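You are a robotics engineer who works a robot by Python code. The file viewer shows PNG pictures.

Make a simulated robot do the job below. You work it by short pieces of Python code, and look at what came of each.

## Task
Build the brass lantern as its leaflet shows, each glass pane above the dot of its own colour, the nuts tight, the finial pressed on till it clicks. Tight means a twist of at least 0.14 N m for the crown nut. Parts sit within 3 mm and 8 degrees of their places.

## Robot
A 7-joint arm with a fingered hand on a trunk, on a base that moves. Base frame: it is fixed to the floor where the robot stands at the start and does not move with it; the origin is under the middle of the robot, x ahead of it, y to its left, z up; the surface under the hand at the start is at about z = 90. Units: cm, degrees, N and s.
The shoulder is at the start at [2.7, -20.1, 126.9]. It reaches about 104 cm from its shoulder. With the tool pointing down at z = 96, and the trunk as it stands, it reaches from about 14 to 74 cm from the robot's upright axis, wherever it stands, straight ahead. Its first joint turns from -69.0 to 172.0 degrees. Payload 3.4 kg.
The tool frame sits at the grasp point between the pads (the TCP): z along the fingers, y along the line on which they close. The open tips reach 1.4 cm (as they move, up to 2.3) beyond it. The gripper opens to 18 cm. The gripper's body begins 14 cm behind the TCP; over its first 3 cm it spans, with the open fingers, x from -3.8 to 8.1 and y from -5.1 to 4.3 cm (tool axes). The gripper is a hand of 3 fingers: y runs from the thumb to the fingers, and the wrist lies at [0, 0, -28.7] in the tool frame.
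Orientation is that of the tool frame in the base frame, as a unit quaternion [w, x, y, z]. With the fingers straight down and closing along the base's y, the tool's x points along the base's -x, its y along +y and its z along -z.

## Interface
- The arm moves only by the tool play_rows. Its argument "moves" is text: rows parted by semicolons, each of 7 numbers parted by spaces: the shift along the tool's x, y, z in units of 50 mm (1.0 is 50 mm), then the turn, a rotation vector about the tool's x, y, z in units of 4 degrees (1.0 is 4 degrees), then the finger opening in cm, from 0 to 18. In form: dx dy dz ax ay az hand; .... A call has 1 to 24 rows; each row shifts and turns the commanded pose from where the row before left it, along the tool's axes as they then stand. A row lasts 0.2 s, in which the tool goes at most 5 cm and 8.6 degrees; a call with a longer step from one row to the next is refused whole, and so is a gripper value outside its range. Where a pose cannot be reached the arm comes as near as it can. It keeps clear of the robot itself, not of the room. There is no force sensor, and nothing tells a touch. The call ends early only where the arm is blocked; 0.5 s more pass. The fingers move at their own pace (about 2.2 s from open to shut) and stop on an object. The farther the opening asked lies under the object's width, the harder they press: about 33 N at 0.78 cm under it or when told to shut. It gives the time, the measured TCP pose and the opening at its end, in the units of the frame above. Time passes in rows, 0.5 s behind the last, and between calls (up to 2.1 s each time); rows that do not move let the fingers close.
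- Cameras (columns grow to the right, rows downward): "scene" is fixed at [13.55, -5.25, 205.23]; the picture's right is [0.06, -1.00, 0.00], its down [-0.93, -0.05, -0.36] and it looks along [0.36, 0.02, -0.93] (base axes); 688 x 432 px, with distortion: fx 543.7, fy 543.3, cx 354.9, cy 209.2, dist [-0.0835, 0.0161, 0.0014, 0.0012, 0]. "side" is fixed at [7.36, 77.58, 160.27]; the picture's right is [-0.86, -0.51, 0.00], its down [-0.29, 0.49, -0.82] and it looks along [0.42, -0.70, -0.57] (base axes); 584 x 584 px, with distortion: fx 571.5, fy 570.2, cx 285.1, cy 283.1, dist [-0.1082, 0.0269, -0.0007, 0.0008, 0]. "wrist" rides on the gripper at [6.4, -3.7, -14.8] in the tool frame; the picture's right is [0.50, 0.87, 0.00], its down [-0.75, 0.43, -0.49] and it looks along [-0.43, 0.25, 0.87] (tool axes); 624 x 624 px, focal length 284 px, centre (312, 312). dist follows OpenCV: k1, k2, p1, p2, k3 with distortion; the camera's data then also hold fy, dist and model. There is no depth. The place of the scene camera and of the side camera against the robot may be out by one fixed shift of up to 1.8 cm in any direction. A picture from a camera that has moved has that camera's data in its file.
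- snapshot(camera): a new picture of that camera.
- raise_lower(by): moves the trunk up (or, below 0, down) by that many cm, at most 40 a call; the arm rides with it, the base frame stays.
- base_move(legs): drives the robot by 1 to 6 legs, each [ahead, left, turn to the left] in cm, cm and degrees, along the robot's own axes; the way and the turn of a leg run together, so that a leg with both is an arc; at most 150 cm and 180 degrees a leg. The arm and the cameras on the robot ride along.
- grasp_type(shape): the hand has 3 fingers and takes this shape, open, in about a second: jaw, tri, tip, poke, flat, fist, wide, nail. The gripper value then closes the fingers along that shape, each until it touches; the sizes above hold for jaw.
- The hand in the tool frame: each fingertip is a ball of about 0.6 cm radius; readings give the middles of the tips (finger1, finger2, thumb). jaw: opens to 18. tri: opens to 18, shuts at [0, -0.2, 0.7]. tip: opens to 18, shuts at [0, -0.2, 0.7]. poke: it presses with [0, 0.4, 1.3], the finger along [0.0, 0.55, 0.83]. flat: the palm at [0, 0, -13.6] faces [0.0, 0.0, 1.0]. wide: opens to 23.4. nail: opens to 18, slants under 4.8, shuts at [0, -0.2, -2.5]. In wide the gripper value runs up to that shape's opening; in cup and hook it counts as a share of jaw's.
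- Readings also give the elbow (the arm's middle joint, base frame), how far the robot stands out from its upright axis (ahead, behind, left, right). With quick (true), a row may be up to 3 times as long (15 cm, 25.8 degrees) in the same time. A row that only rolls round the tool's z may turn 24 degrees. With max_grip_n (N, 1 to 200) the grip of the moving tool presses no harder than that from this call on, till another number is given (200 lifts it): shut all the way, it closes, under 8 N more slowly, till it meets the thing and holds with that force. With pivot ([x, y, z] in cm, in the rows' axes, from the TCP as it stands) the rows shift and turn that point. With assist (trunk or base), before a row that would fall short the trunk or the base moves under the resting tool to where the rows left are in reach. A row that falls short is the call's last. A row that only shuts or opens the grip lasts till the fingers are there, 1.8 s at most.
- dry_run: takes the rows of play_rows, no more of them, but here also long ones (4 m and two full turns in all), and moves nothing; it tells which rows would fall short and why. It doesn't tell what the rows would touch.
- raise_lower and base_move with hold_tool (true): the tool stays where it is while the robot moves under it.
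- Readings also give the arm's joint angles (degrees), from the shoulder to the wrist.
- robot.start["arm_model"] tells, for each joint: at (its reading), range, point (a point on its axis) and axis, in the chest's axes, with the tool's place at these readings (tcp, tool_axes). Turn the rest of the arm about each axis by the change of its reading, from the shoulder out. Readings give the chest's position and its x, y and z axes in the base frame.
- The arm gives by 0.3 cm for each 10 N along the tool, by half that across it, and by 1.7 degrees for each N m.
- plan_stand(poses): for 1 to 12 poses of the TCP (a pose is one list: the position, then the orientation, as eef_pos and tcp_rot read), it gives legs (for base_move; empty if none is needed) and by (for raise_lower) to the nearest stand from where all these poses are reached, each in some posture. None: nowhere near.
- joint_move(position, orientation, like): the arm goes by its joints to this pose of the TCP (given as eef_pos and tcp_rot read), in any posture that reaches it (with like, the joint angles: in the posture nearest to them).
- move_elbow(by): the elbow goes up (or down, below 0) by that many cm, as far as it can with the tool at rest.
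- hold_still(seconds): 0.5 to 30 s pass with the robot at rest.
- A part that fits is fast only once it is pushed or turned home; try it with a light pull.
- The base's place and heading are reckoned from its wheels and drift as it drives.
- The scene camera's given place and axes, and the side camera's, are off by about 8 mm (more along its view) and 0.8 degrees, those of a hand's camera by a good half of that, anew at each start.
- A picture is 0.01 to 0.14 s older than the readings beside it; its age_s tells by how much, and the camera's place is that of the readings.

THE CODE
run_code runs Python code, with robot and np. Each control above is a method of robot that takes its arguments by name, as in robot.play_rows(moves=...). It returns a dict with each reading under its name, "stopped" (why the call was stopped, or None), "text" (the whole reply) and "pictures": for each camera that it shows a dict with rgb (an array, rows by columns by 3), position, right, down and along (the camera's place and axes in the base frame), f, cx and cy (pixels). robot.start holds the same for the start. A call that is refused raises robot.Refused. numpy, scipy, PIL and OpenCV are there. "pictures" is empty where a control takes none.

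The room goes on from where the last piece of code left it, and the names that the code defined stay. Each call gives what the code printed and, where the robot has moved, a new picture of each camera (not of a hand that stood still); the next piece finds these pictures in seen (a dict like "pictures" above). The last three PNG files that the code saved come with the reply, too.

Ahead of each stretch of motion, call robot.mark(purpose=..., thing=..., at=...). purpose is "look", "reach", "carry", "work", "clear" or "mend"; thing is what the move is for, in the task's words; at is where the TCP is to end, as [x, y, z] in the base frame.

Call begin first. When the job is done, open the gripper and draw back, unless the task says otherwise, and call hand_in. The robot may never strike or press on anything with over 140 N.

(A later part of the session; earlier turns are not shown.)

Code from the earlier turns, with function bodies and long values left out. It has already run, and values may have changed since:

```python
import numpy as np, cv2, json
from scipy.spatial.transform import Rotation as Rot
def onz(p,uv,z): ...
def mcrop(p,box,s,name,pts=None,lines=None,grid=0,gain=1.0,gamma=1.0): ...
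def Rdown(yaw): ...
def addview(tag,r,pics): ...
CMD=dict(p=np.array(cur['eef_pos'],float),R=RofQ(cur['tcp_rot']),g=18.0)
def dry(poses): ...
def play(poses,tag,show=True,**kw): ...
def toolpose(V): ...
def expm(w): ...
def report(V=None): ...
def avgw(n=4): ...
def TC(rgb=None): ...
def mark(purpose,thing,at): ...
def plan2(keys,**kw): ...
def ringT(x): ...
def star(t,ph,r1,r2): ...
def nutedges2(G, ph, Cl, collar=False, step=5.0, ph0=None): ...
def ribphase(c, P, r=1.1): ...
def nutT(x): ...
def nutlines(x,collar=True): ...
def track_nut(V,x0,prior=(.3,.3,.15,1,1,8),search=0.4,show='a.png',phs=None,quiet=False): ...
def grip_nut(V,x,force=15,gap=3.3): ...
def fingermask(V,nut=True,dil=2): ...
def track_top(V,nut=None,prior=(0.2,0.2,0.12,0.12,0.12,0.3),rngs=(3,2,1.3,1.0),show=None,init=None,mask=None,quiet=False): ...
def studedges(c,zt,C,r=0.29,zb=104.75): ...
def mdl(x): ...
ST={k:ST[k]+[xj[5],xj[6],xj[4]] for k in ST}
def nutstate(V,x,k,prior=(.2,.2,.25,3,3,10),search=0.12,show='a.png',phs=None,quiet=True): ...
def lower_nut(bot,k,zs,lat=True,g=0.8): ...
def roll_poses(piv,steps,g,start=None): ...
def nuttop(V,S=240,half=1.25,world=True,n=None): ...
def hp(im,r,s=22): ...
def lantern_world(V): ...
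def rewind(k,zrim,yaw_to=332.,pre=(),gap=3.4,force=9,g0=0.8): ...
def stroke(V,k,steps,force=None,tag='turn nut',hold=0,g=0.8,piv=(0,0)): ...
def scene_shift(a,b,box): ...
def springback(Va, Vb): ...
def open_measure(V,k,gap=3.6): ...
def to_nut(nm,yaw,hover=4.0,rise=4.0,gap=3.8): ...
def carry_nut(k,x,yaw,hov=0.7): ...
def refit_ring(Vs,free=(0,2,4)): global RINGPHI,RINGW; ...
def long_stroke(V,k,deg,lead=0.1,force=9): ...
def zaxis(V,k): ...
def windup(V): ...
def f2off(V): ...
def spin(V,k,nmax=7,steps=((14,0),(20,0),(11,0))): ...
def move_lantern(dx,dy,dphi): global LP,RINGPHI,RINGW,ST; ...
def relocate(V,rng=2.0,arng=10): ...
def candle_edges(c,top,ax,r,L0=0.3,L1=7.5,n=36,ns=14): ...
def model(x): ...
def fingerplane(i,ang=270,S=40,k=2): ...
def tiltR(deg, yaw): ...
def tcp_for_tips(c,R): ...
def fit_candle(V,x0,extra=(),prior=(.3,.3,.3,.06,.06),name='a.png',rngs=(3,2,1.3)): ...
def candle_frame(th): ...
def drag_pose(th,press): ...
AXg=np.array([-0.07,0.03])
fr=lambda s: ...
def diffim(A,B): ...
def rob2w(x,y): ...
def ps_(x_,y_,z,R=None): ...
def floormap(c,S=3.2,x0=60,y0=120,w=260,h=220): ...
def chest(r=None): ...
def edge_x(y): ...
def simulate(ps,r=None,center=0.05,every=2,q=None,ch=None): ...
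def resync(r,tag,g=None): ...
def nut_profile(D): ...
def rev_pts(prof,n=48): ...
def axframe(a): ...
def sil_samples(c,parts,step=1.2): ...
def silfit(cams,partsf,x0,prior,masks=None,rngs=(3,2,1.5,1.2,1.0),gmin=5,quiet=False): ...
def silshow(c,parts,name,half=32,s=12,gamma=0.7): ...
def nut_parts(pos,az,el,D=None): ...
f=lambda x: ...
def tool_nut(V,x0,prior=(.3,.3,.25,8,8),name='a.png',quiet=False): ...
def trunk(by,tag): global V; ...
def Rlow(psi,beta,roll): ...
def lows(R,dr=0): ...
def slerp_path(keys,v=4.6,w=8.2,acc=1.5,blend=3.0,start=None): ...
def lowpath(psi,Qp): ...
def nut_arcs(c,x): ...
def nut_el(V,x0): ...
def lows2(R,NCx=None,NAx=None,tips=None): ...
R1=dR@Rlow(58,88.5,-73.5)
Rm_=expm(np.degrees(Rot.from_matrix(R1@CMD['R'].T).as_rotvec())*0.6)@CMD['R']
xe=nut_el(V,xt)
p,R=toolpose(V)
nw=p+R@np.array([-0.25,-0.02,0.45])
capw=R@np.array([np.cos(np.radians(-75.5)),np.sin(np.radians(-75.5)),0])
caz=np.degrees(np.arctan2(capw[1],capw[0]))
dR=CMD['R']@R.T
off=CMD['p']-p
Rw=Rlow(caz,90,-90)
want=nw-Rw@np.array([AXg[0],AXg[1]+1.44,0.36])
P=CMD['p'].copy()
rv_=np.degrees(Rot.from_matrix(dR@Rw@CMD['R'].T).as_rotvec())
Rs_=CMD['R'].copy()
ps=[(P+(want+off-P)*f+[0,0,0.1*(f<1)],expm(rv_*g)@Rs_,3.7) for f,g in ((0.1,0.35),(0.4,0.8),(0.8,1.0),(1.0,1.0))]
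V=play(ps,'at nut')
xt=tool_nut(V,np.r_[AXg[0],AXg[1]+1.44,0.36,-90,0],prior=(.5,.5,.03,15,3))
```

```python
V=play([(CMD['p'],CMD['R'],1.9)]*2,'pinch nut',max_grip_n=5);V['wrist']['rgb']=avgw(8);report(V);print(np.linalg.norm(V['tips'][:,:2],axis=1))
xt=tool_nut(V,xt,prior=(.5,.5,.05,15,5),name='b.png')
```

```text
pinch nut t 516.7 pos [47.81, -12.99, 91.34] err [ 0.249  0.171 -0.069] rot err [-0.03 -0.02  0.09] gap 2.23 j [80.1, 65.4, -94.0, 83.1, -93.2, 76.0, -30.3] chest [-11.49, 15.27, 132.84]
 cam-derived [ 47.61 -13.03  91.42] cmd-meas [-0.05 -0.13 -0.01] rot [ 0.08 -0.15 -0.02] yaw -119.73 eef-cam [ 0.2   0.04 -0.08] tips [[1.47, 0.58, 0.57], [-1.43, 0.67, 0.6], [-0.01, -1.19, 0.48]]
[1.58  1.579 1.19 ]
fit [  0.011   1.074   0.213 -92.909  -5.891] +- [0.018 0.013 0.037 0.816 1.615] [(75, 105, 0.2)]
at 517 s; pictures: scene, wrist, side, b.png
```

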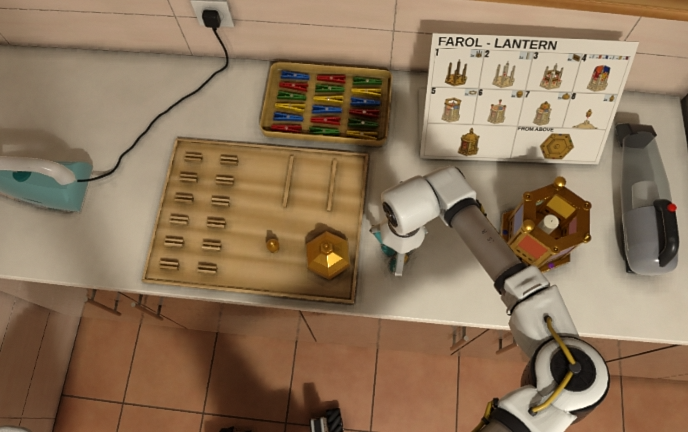

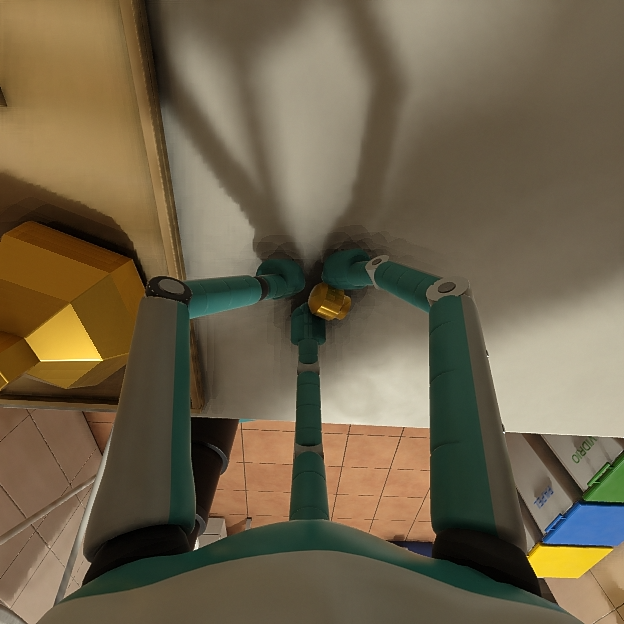

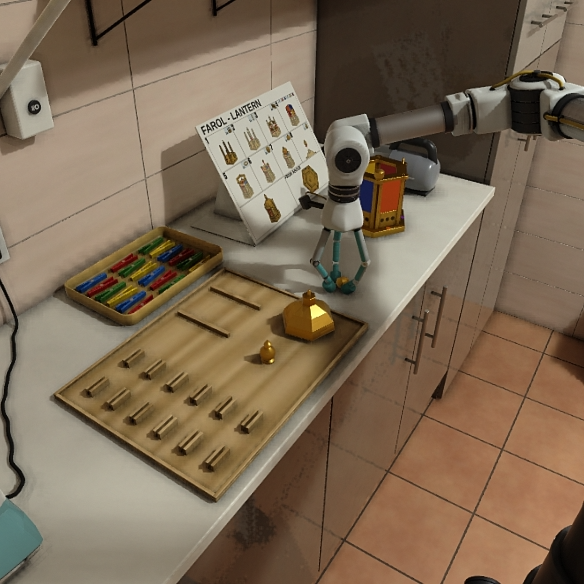

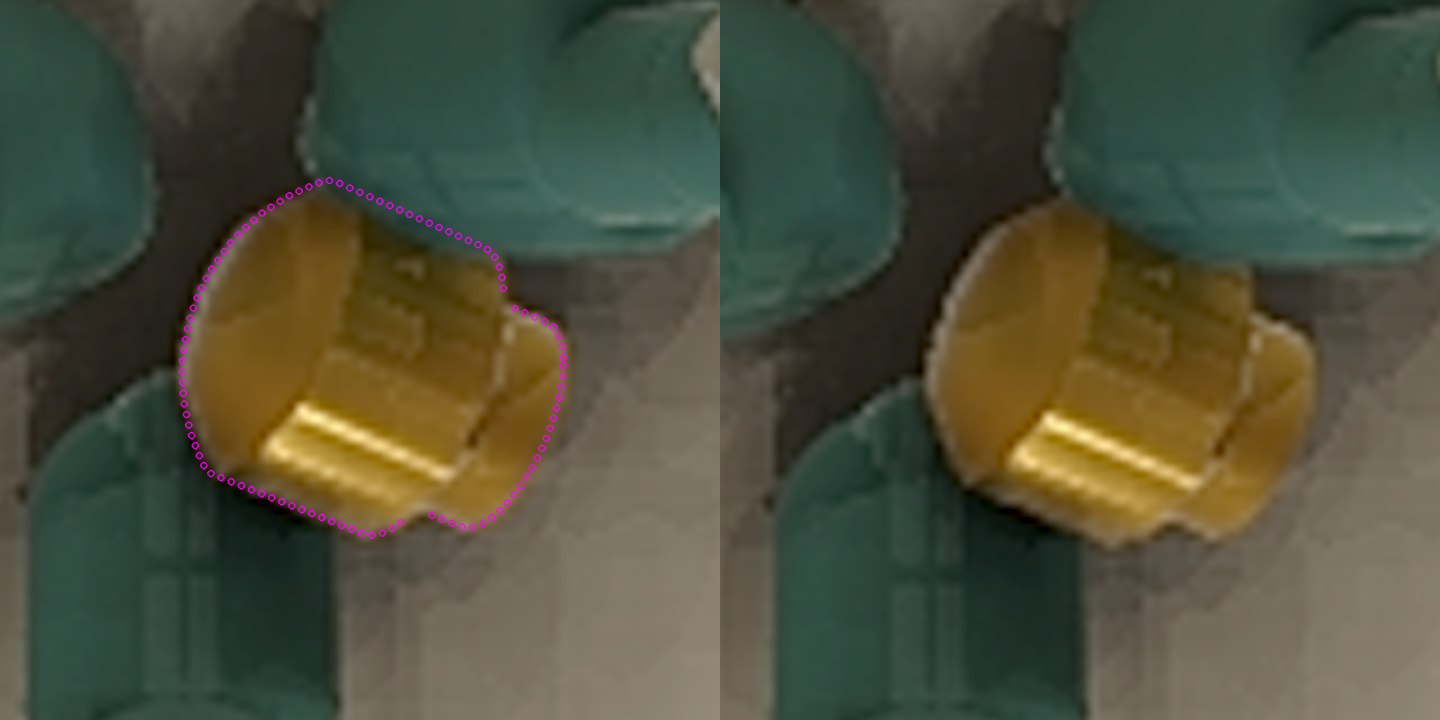

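```python
xe=nut_el(V,xt)
NC=np.array([-0.03,1.1,0.3]);az_,el_=np.radians([-92.5,-5]);NA=np.array([np.cos(el_)*np.cos(az_),np.cos(el_)*np.sin(az_),np.sin(el_)]);TIPS=V['tips']+np.r_[AXg,0]
p,R=toolpose(V);dR=CMD['R']@R.T;off=CMD['p']-p;nw=p+R@NC
def at_nut(Rw,dz): return (nw+[0,0,dz]-Rw@NC+off,dR@Rw,1.9)
Rl=Rlow(60,19,-92);print('lean',np.degrees(np.arccos((Rl@NA)[2])),lows2(Rl),lows(Rl)[3])
ks=[at_nut(Rlow(60,89,-90),1.0)+(0.8,),at_nut(Rlow(61,58,-91),1.3),at_nut(Rlow(60,24,-92),1.3),at_nut(Rl,1.0)+(1.0,)]
ps=slerp_path(ks,blend=0.7,acc=1.0)
print([(round(float(q[0][2]+lows2(q[1])[0]),2),round(float(q[0][2]+lows2(q[1])[1].min()),2)) for q in ps]);out=simulate(ps,every=4);r=dry(ps)
assert 'every row is in reach' in r['text']
V=play(ps,'nut upright over counter');V['wrist']['rgb']=avgw(8);report(V)
xt=tool_nut(V,np.r_[NC,-92.5,-5],prior=(.5,.5,.15,15,15));xe=nut_el(V,xt)
```

```text
pinch nut [  0.08   1.04   0.08 -91.21  -7.58] [0.03 0.03 0.07 0.35 0.51] 68 0.13
lean 14.008491700747078 (np.float64(-2.5862485993651316), array([-1.986, -1.954,  0.56 ])) [-1.849 -1.518  6.691]
[(90.64, 90.8), (90.94, 91.12), (90.94, 91.15), (90.95, 91.21), (90.99, 91.29), (90.98, 91.39), (90.97, 91.49), (90.89, 91.48), (90.84, 91.49), (90.85, 91.51), (90.87, 91.53), (90.9, 91.55), (90.9, 91.53), (90.81, 91.43), (90.72, 91.33), (90.66, 91.26)]
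[ 48. -13.  92.] elbow [ 19. -33. 129.] wrist [ 47. -14. 121.] q [ 79.  66. -93.  83. -93.  76. -32.] err 0.00
[ 47. -13.  93.] elbow [ 13. -37. 129.] wrist [ 43. -21. 120.] q [ 71.  76. -87.  87. -82.  61. -42.] err 0.00
[ 47. -14.  93.] elbow [  6. -40. 129.] wrist [ 37. -32. 112.] q [ 46.  87. -84.  90. -24.  34. -97.] err 0.00
[ 47. -14.  94.] elbow [  6. -40. 128.] wrist [ 34. -37. 105.] q [  31.   85.  -79.   89.   16.   41. -136.] err 0.00
[ 47. -14.  93.] elbow [  6. -40. 126.] wrist [ 33. -38. 103.] q [  25.   83.  -75.   87.   20.   46. -141.] err 0.00
16 rows; dry: every row is in reach
fingertips at the last pose, as now bent (base frame): [[48.7, -14.3, 92.5], [46.1, -12.8, 92.6], [47.7, -13.2, 94.3]]
nut upright over counter t 520.5 pos [47.31, -13.88, 93.21] err [ 0.224  0.192 -0.034] rot err [-0.14  0.19  0.09] gap 2.23 j [39.3, 84.0, -90.1, 88.9, 23.5, 44.8, -142.7] chest [-11.57, 15.03, 132.72]
 cam-derived [ 47.24 -13.91  93.3 ] cmd-meas [-0.16 -0.16 -0.06] rot [ 0.07 -0.26 -0.1 ] yaw -126.3 eef-cam [ 0.07  0.03 -0.09] tips [[1.47, 0.58, 0.57], [-1.42, 0.5, 0.61], [-0.01, -1.19, 0.48]]
fit [  0.024   1.077   0.182 -93.583 -10.008] +- [0.022 0.016 0.046 0.924 1.652] [(68, 104, 0.15)]
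nut upright over counter [  0.08   1.04   0.08 -92.1  -11.93] [0.03 0.03 0.08 0.39 0.48] 63 0.12
at 521 s; pictures: scene, wrist, side, a.png
```

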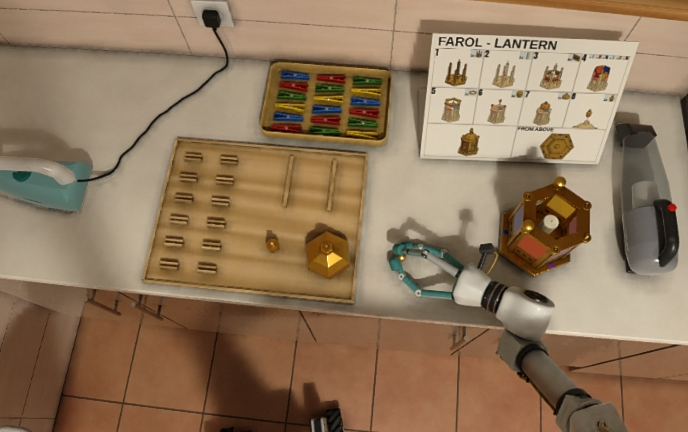

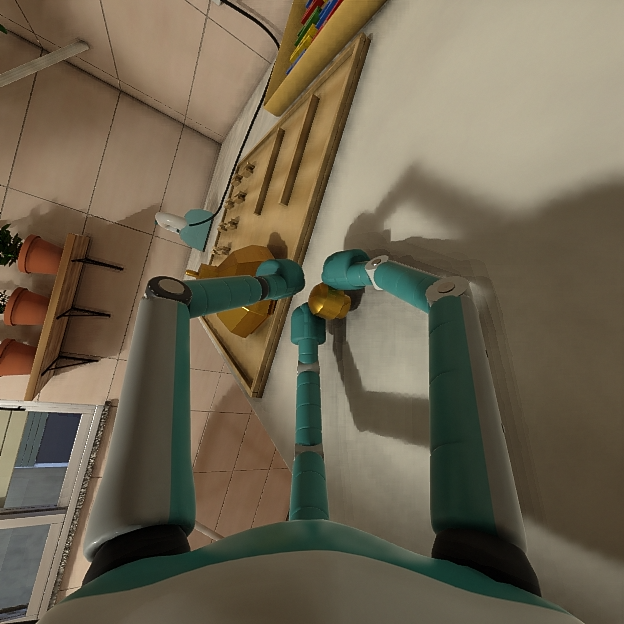

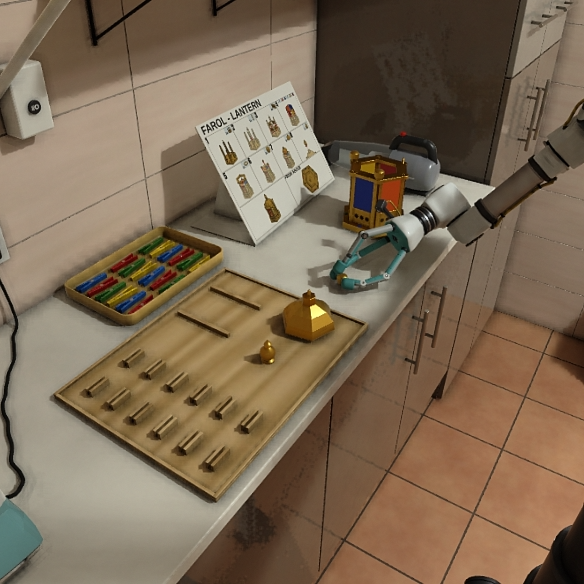

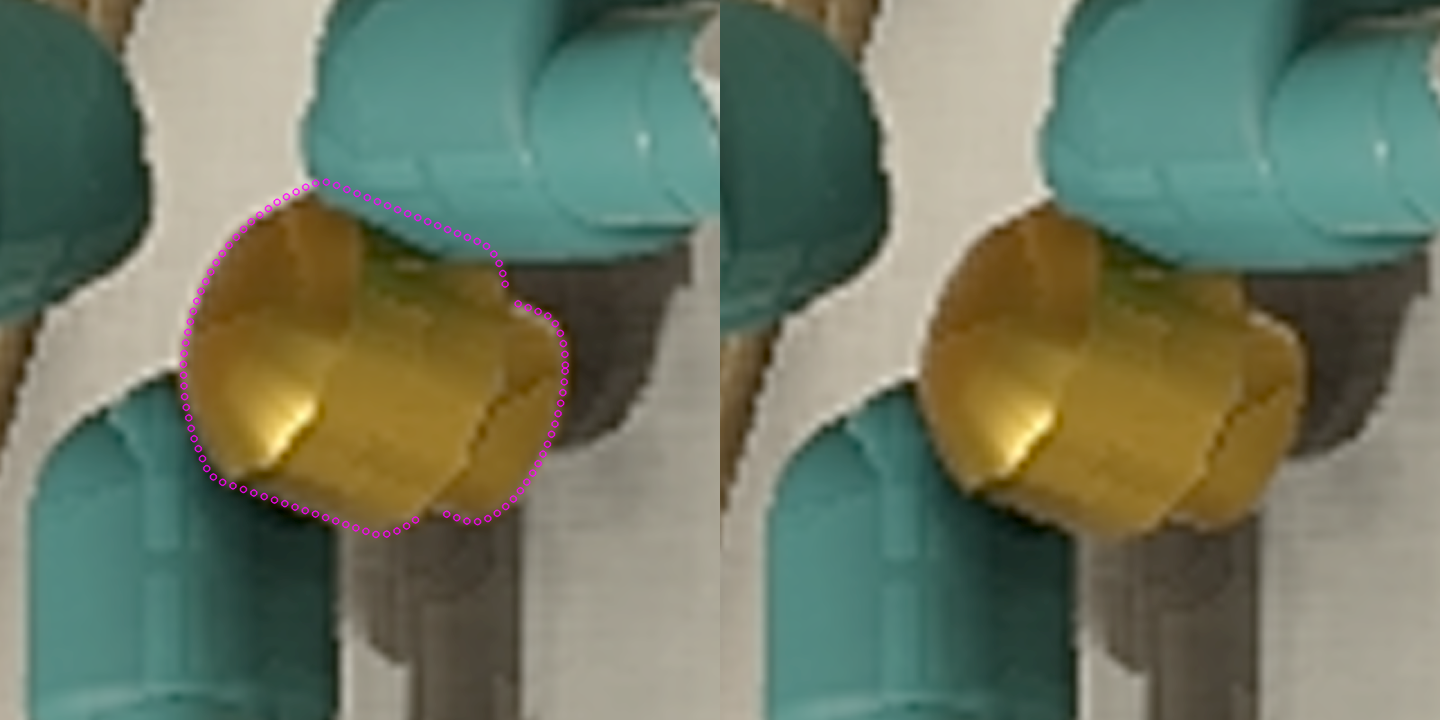

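```python
P=CMD['p'].copy();Rc=CMD['R']
V=play([(P+[0,0,-z],Rc,1.9) for z in (0.25,0.6,0.85,0.97)],'nut standing');V['wrist']['rgb']=avgw(8);report(V)
xt=tool_nut(V,xt,prior=(.5,.5,.15,15,15));xe=nut_el(V,xt)
mcrop(dict(TC(),rgb=V['wrist']['rgb']),(280,230,420,360),7,'b.png',gamma=0.6);
```

```text
nut standing t 521.7 pos [47.2, -13.91, 92.46] err [0.114 0.162 0.186] rot err [0.02 0.14 0.08] gap 2.17 j [38.7, 83.1, -90.1, 87.8, 24.0, 45.3, -143.5] chest [-11.61, 15.04, 132.72]
 cam-derived [ 47.19 -13.91  92.38] cmd-meas [-0.11 -0.16 -0.11] rot [ 0.12 -0.2  -0.14] yaw -126.05 eef-cam [0.01 0.   0.08] tips [[1.39, 0.53, 0.61], [-1.45, 0.47, 0.54], [-0.01, -1.19, 0.48]]
fit [ -0.039   0.947   0.193 -93.719 -11.658] +- [0.024 0.017 0.049 1.078 1.823] [(67, 104, 0.13)]
nut standing [  0.03   0.9    0.07 -91.89 -13.34] [0.03 0.03 0.07 0.38 0.45] 61 0.10
at 522 s; pictures: scene, wrist, side, a.png, b.png
```

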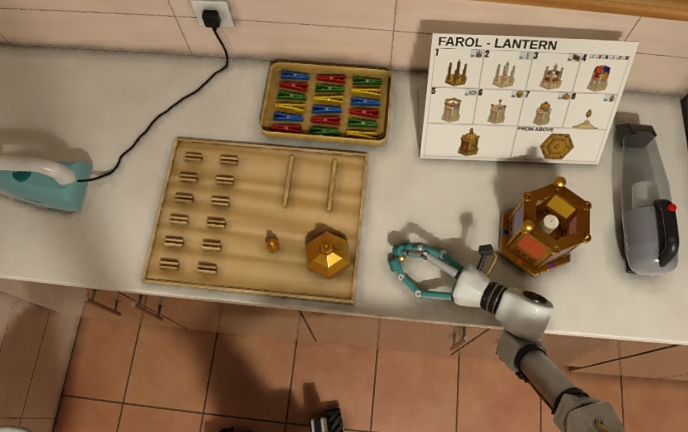

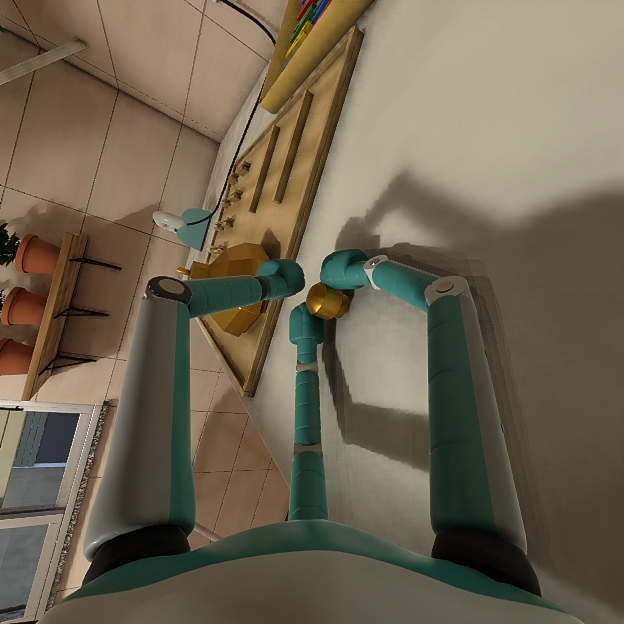

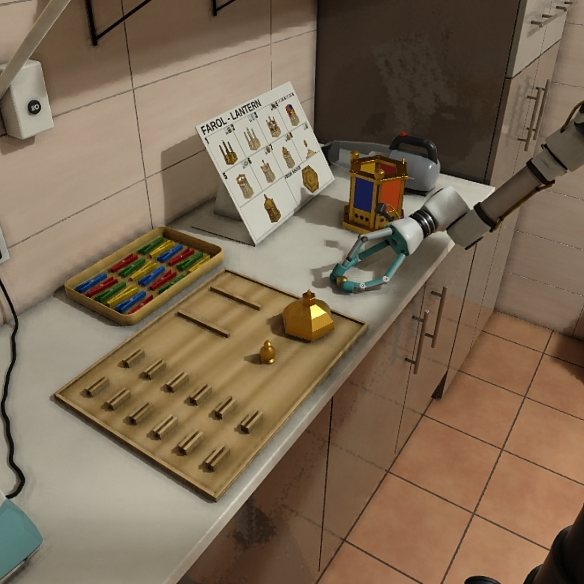

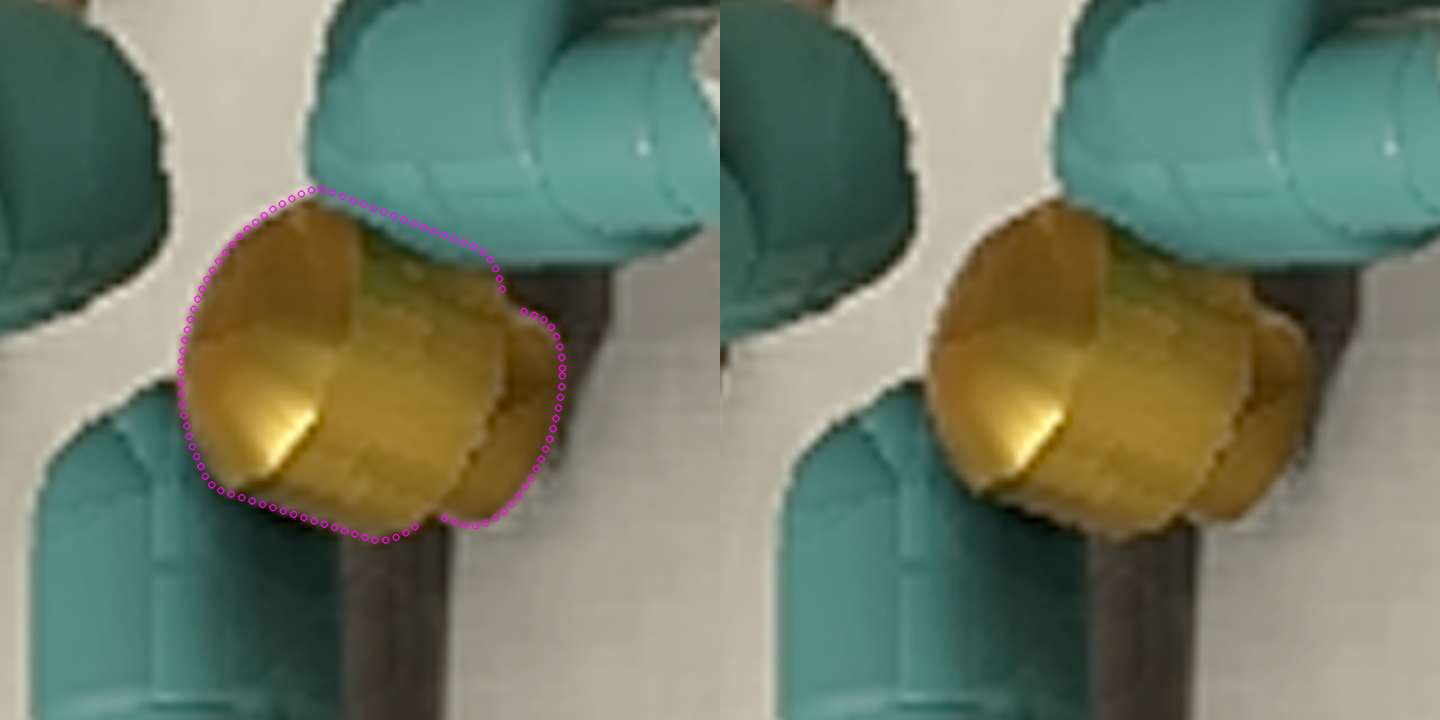

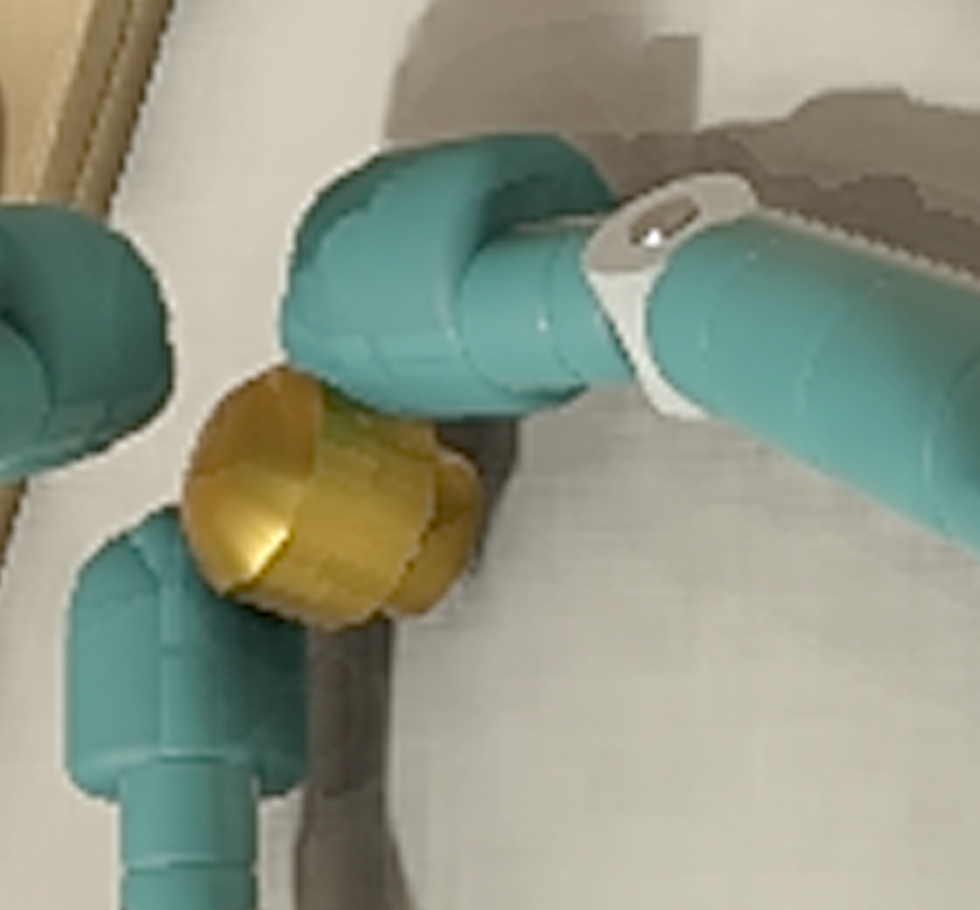

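```python
p,R=toolpose(V);nw=p+R@np.array([-0.04,0.95,0.2]);print(nw)
P=CMD['p'].copy();Rc=CMD['R'];dR=CMD['R']@R.T;off=CMD['p']-p
hov=np.r_[nw[:2],95.4]+off
ps=[(P+[0,0,0.08],Rc,2.7),(P+[0,0,0.3],Rc,3.5),(P+[0,0,0.6],Rc,3.8)]
st=dict(CMD,p=ps[-1][0],g=3.8)
ps+=slerp_path([(P+[0,0,3.0],dR@Rlow(60,24,-92),3.8,1.6),(hov+[0,0,0.4],dR@Rlow(68,60,-92),3.8),(hov,dR@Rdown(268),3.8)],blend=1.2,acc=1.4,start=st)
print([(q[0][2].round(1),round(float(np.degrees(np.arcsin(min(1,-q[1][2,2])))))) for q in ps]);r=dry(ps);assert 'every row is in reach' in r['text']
V=play(ps,'over standing nut');V['wrist']['rgb']=avgw(8);report(V)
p,R=toolpose(V);x0=np.r_[R.T@(np.r_[nw[:2]-0.1*np.array([0.5,0.87]),91.85]-p),0,0,15]
xn=track_nut(V,x0,phs=(-10,0,10));print('nut world',(p+R@xn[:3]).round(2))
```

```text
[ 47.069 -13.98   91.418]
[(np.float64(92.4), 19), (np.float64(92.6), 19), (np.float64(92.9), 19), (np.float64(93.8), 21), (np.float64(95.0), 23), (np.float64(95.3), 27), (np.float64(95.4), 32), (np.float64(95.5), 40), (np.float64(95.5), 47), (np.float64(95.6), 55), (np.float64(95.7), 62), (np.float64(95.6), 68), (np.float64(95.5), 74), (np.float64(95.4), 81), (np.float64(95.4), 85), (np.float64(95.3), 89), (np.float64(95.3), 90)]
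17 rows; dry: every row is in reach
fingertips at the last pose, as now bent (base frame): [[48.5, -14.5, 94.7], [45.7, -14.4, 94.7], [47.2, -12.8, 94.8]]
over standing nut t 526.1 pos [47.04, -13.84, 95.3] err [0.078 0.3   0.005] rot err [-0.12  0.2  -0.27] gap 3.84 j [78.1, 68.0, -86.0, 85.8, -94.5, 82.2, -58.1] chest [-11.5, 15.12, 133.0]
 cam-derived [ 47.09 -13.87  95.25] cmd-meas [-0.13 -0.27  0.05] rot [ 0.29 -0.26  0.23] yaw -92.37 eef-cam [-0.05  0.03  0.05] tips [[2.22, 1.18, 0.71], [-2.25, 1.23, 0.68], [0.01, -2.61, 0.64]]
nut: n 65 / 102 med 0.19 [ 0.05  0.47  3.32  0.89 -0.11 23.  ] +- [0.03 0.02 0.09 0.68 0.72 1.15]
nut world [ 47.12 -14.35  91.93]
at 526 s; pictures: scene, wrist, side, a.png
```

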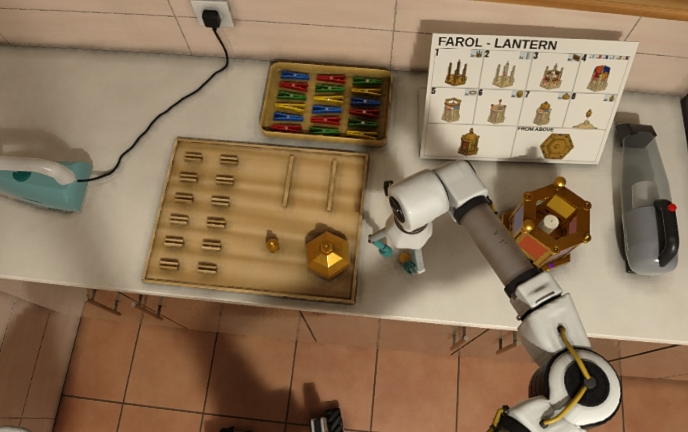

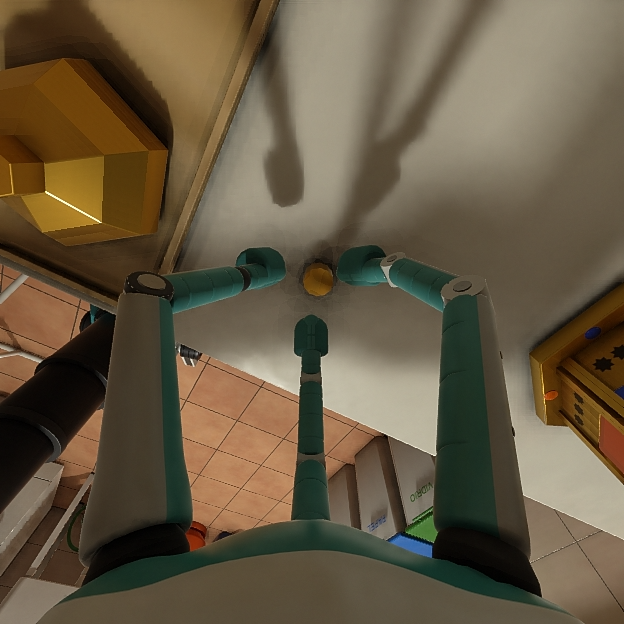

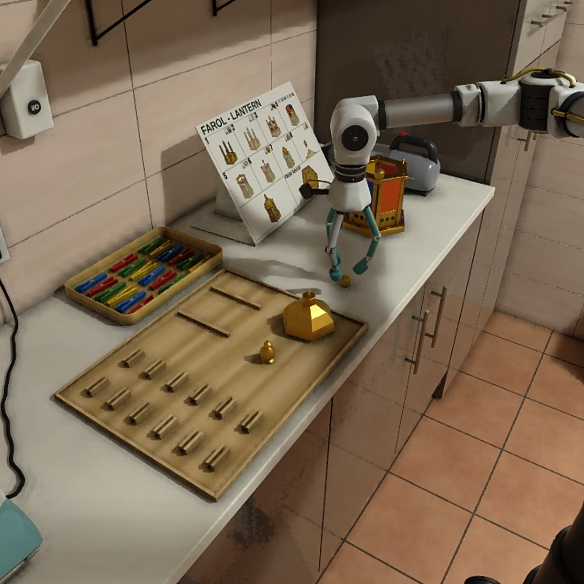

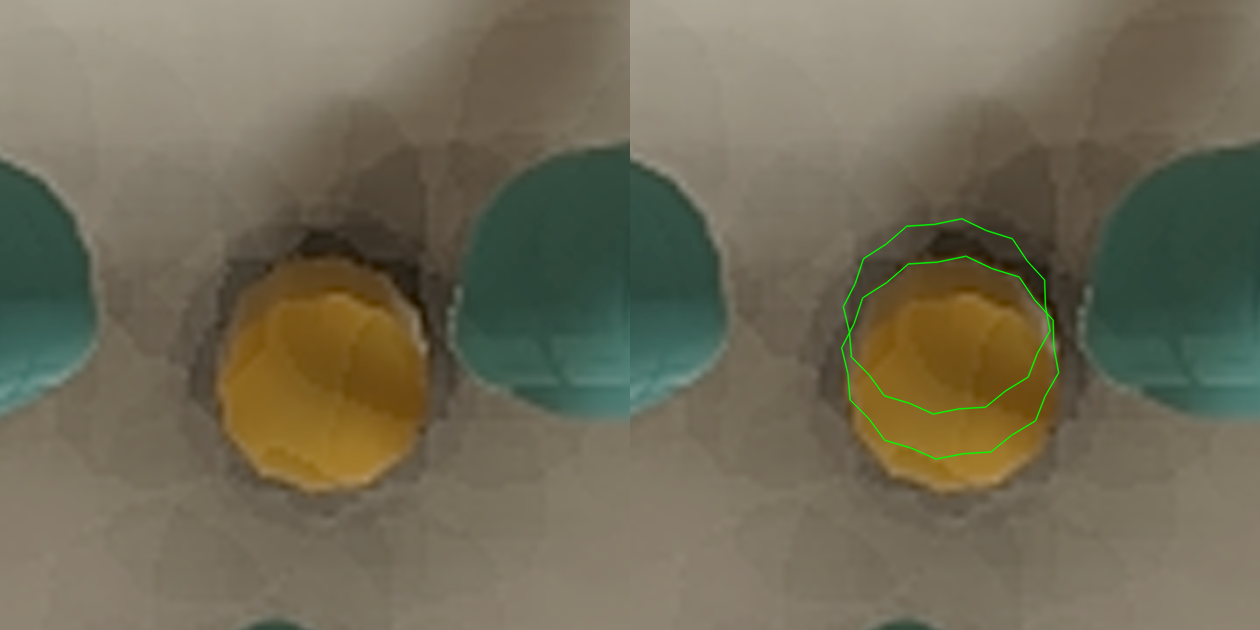

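```python
r=robot.base_move(legs=[[9,-10,0]],hold_tool=True);resync(r,'base in')
V=addview('over standing nut',r,robot.snapshot(camera='wrist')['pictures']);V['cmd']=dict(CMD);V['wrist']['rgb']=avgw(8);report(V)
def find_nut(V,ztool,uv0):
    c=TC();X=onz(c,uv0,ztool);return track_nut(V,np.r_[X,0,0,15],phs=(-10,0,10),search=0.15)
im=V['wrist']['rgb'].astype(float);sub=im[255:310,290:335];m=(sub[...,0]>1.9*sub[...,2])&(sub[...,0]>70);ys,xs_=np.nonzero(m);print(xs_.min()+290,xs_.max()+290,ys.min()+255,ys.max()+255)
p,R=toolpose(V);uv0=((xs_.min()+xs_.max())/2+290,ys.max()+255-14.2)
xn=find_nut(V,p[2]-91.93,uv0);print('nut world',(p+R@xn[:3]).round(2))
```

```text
time: 529.5
eef_pos: [47.2, -13.93, 95.42]
tcp_rot: [0.0, 1.0, -0.021, 0.001]
finger_gap: 3.84
shape: jaw
fingertips: [[2.22, 1.18, 0.71], [-2.25, 1.23, 0.68], [0.01, -2.61, 0.64]]
joint angles: [79.9, 70.7, -89.6, 109.7, -97.0, 82.2, -36.6]
elbow: [27.32, -42.72, 129.77]
trunk travel left (down, up): [-43.1, 11.1]
robot x, y, heading: [-1.03, 8.04, 11.5]
stands out: [52.4, 27.7, 25.7, 63.4]
chest position: [-0.56, 7.3, 132.44]
chest axes: [[0.9794, 0.2016, -0.0097], [-0.2016, 0.9795, 0.0057], [0.0107, -0.0036, 0.9999]]
 cam-derived [ 47.03 -13.88  95.38] cmd-meas [ 0.17 -0.05  0.04] rot [ 0.08  0.02 -0.16] yaw -92.25 eef-cam [ 0.17 -0.05  0.04] tips [[2.22, 1.18, 0.71], [-2.25, 1.23, 0.68], [0.01, -2.61, 0.64]]
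304 333 268 296
nut: n 101 / 102 med 0.11 [-0.33  0.86  3.55 -0.56  0.42 22.83] +- [0.02 0.01 0.05 0.52 0.41 0.8 ]
nut world [ 46.68 -14.73  91.83]
at 530 s; pictures: scene, wrist, side, a.png
```

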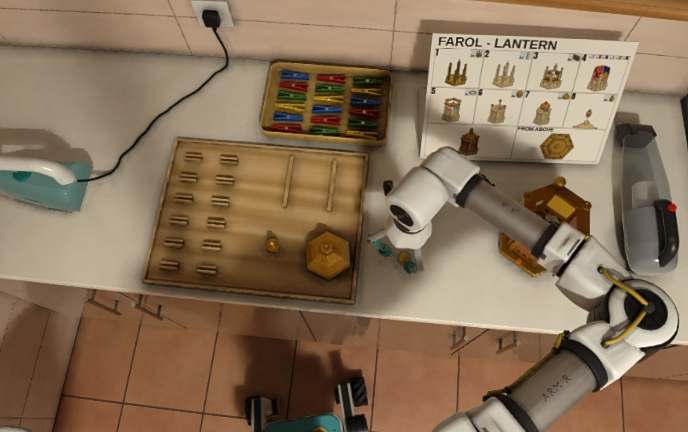

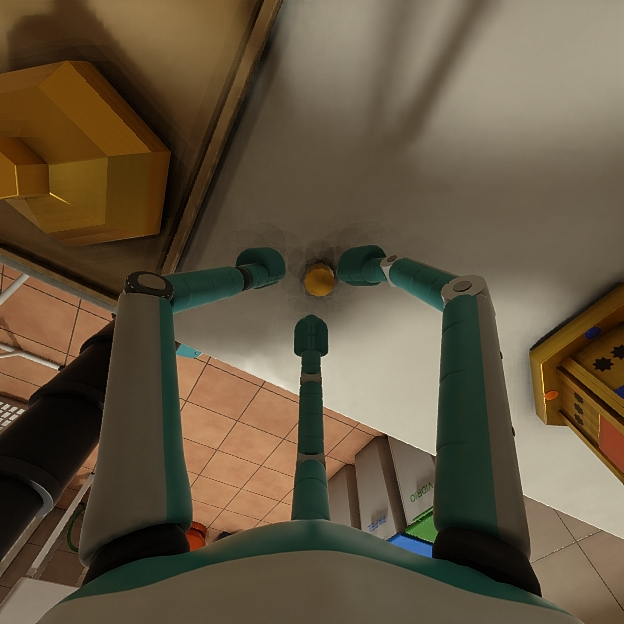

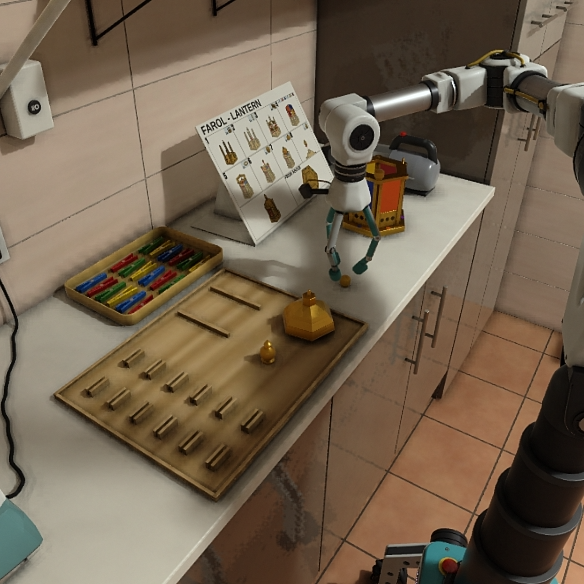

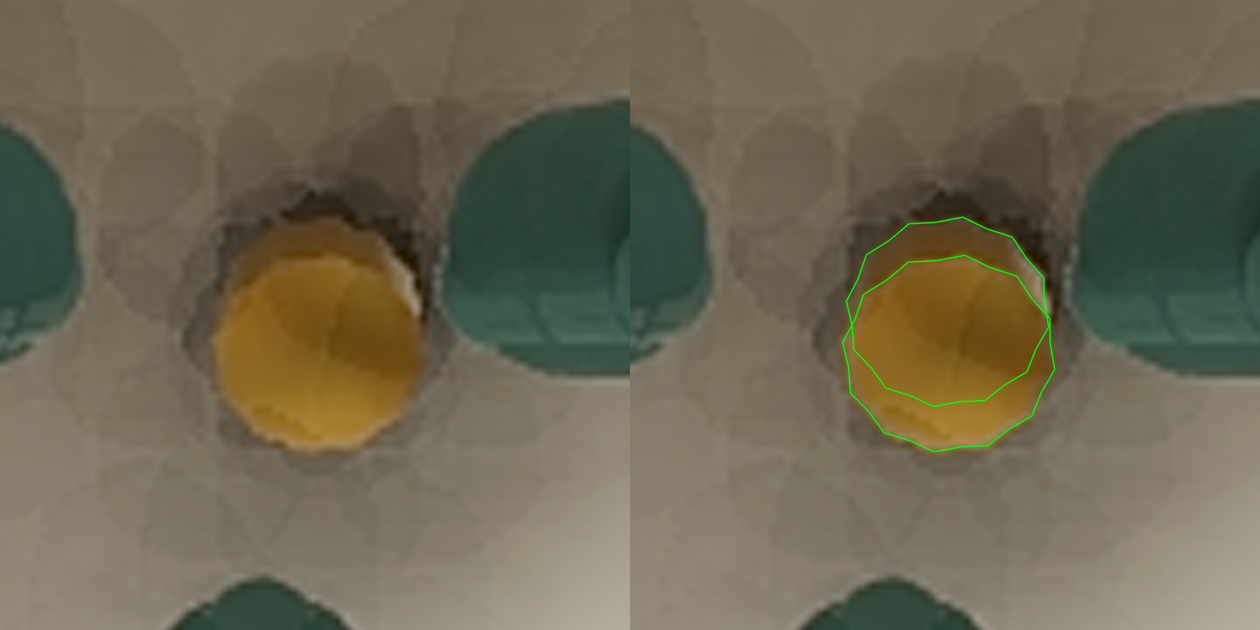

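```python
NUTZ=-0.05;mark('reach','nut',[46.7,-14.7,91.8])
AX=np.array([-0.07,0.03]);V,x=grip_nut(V,xn,force=6);AX=np.array([-0.10,0.]);report(V);print(x)
```

```text
at nut t 530.6 pos [46.78, -14.72, 91.9] err [-0.129  0.027  0.083] rot err [-0. -0. -0.] gap 3.3 j [76.3, 71.1, -90.9, 108.5, -99.3, 78.2, -37.6] chest [-0.58, 7.32, 132.44]
nut: n 100 / 102 med 0.08 [-0.06 -0.01 -0.02  0.15  0.26 22.95] +- [0.01 0.01 0.03 0.4  0.34 0.62]
grip nut t 531.5 pos [46.78, -14.7, 91.88] err [-0.129  0.047  0.063] rot err [-0.   -0.11 -0.  ] gap 2.02 j [76.3, 71.1, -90.9, 108.5, -99.4, 78.1, -37.6] chest [-0.59, 7.33, 132.44]
[[1.25, 0.69, 0.71], [-1.14, 0.78, 0.68], [0.01, -1.51, 0.62]]
nut: n 82 / 102 med 0.12 [ 0.   -0.03 -0.08  1.1  -0.11 26.46] +- [0.01 0.01 0.04 0.56 0.5  0.79]
 cam-derived [ 46.89 -14.64  91.9 ] cmd-meas [ 0.02 -0.11 -0.08] rot [-0.01 -0.06 -0.08] yaw -92.33 eef-cam [-0.11 -0.06 -0.02] tips [[1.25, 0.69, 0.71], [-1.14, 0.78, 0.68], [0.01, -1.51, 0.62]]
[ 0.004 -0.029 -0.085  1.103 -0.115 26.461]
at 532 s; pictures: scene, wrist, side, b.png, c.png
```

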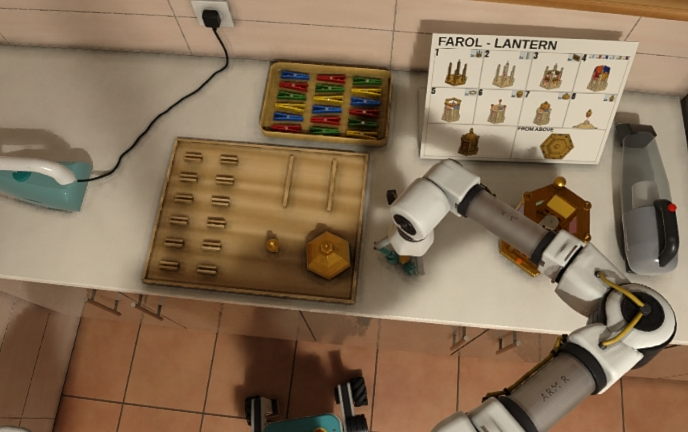

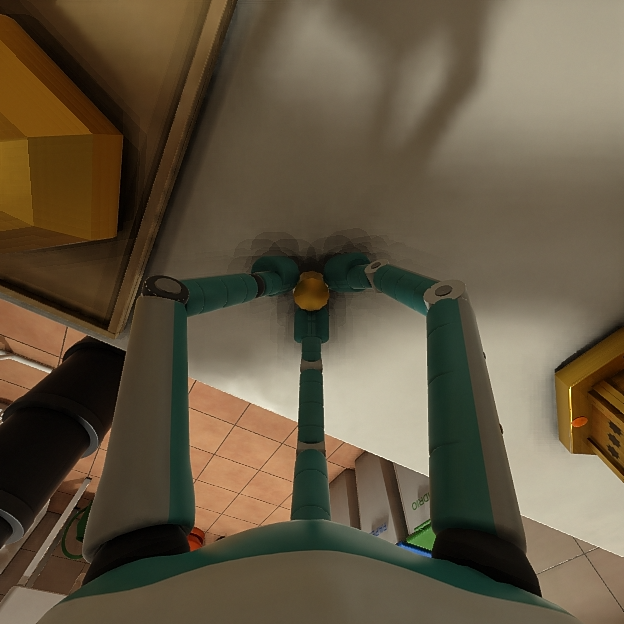

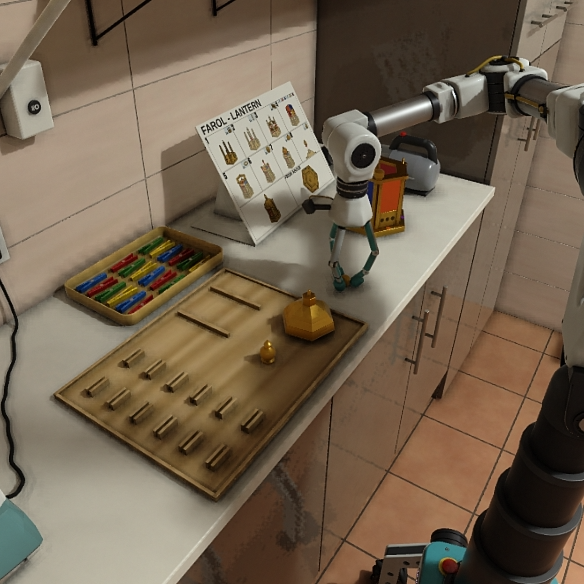

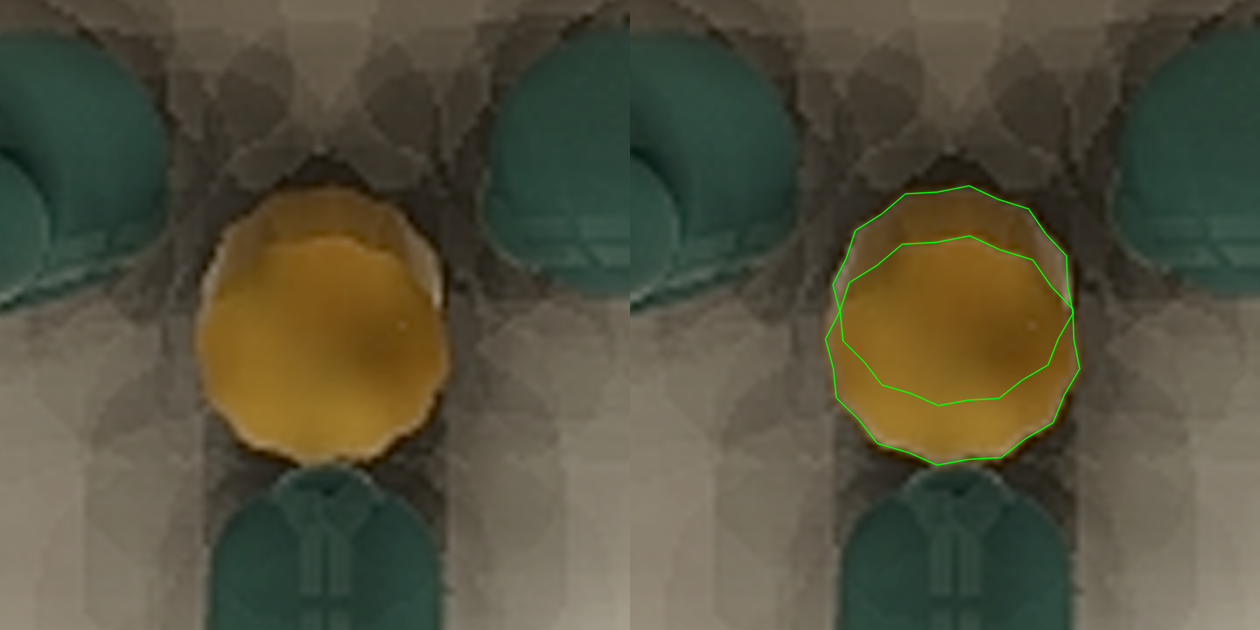

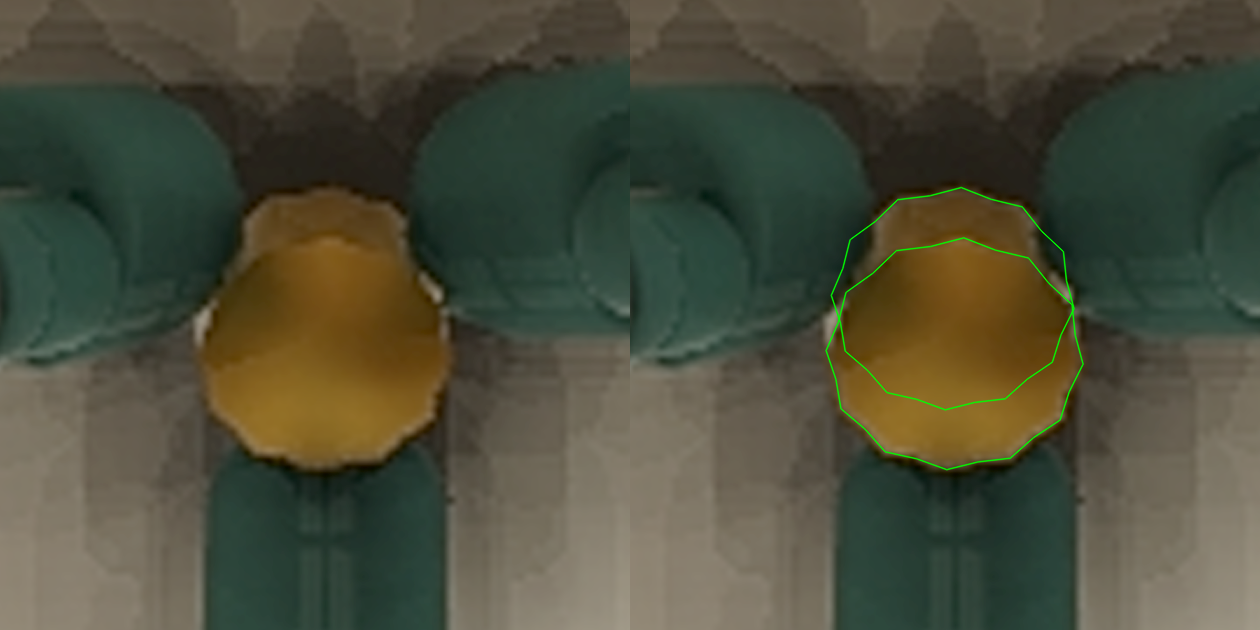

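```python
k=4;yaw=328.;BS=np.array([0.05,-0.1,-0.05]);NH=2.0
mark('carry','nut',np.r_[ST[k][:2],107.0])
P=CMD['p'].copy();y0=CMD['yaw'];print(y0)
over=np.r_[ST[k][:2],106.06+1.0+NH+x[2]]+BS-Rdown(yaw)@np.r_[x[:2]-AX,0]
ps=plan2([(P+[0,0,2.5],y0,None,0.8,1.6),(np.array([45.,-23,105]),y0+22,None,0.8),(np.array([44.5,-33,112]),y0+40,None,0.8),(np.r_[over[:2]+[-1.2,3.0],112.3],yaw-3,None,0.8),(over+[0,0,1.8],yaw,None,0.8,3.0),(over,yaw,None,0.8,1.2)],blend=1.5,v=4.5,w=8.4,acc=1.4)
print(len(ps),[np.round(q[0],1).tolist() for q in ps])
r=dry(ps);assert 'every row is in reach' in r['text']
V=play(ps,'nut over');V['wrist']['rgb']=avgw();report(V)
x=track_nut(V,x,prior=(.2,.2,.25,3,3,10),search=0.2)
p0,R0=toolpose(V);p,R=track_top(V,x,init=(p0,R0),prior=(.6,.6,.3,.2,.2,.6),rngs=(7,5,3,2,1.3,1.0),show='b.png')
```

```text
267.5939309115566
15 [[46.9, -14.7, 92.9], [46.9, -15.0, 94.5], [46.5, -16.4, 96.4], [46.0, -18.6, 99.3], [45.4, -21.2, 102.7], [44.9, -24.2, 105.8], [44.8, -27.8, 108.3], [44.6, -31.3, 110.8], [44.9, -35.3, 112.1], [45.8, -39.6, 112.2], [46.6, -43.8, 112.2], [47.3, -46.9, 111.9], [48.0, -48.7, 110.9], [48.2, -49.1, 109.8], [48.2, -49.1, 108.9]]
15 rows; dry: every row is in reach
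fingertips at the last pose, as now bent (base frame): [[49.6, -48.4, 108.2], [48.2, -50.5, 108.2], [46.9, -48.3, 108.3]]
nut over t 535.5 pos [48.19, -49.11, 108.98] err [-0.01   0.028  0.055] rot err [-0.2  -0.11  0.05] gap 2.03 j [85.5, 95.3, -76.6, 79.7, -91.6, 98.1, -152.1] chest [-0.64, 7.01, 132.31]
 cam-derived [ 48.15 -49.2  108.95] cmd-meas [ 0.05  0.06 -0.02] rot [0.31 0.2  0.01] yaw -32.01 eef-cam [0.04 0.09 0.03] tips [[1.25, 0.69, 0.71], [-1.31, 0.72, 0.69], [-0.07, -1.56, 0.71]]
nut: n 71 / 102 med 0.11 [-0.07 -0.02  0.06  0.29  0.83 25.81] +- [0.02 0.01 0.04 0.62 0.57 0.78]
top: n 212 / 219 med 0.25 p [ 47.91 -49.01 109.09] yaw -31.83 sd [0.01 0.01 0.02 0.05 0.05 0.07] cmd-fit [ 0.29 -0.13 -0.16] [ 0.32  0.3  -0.17] read-fit [ 0.25 -0.19 -0.14]
at 536 s; pictures: scene, wrist, side, a.png, b.png
```

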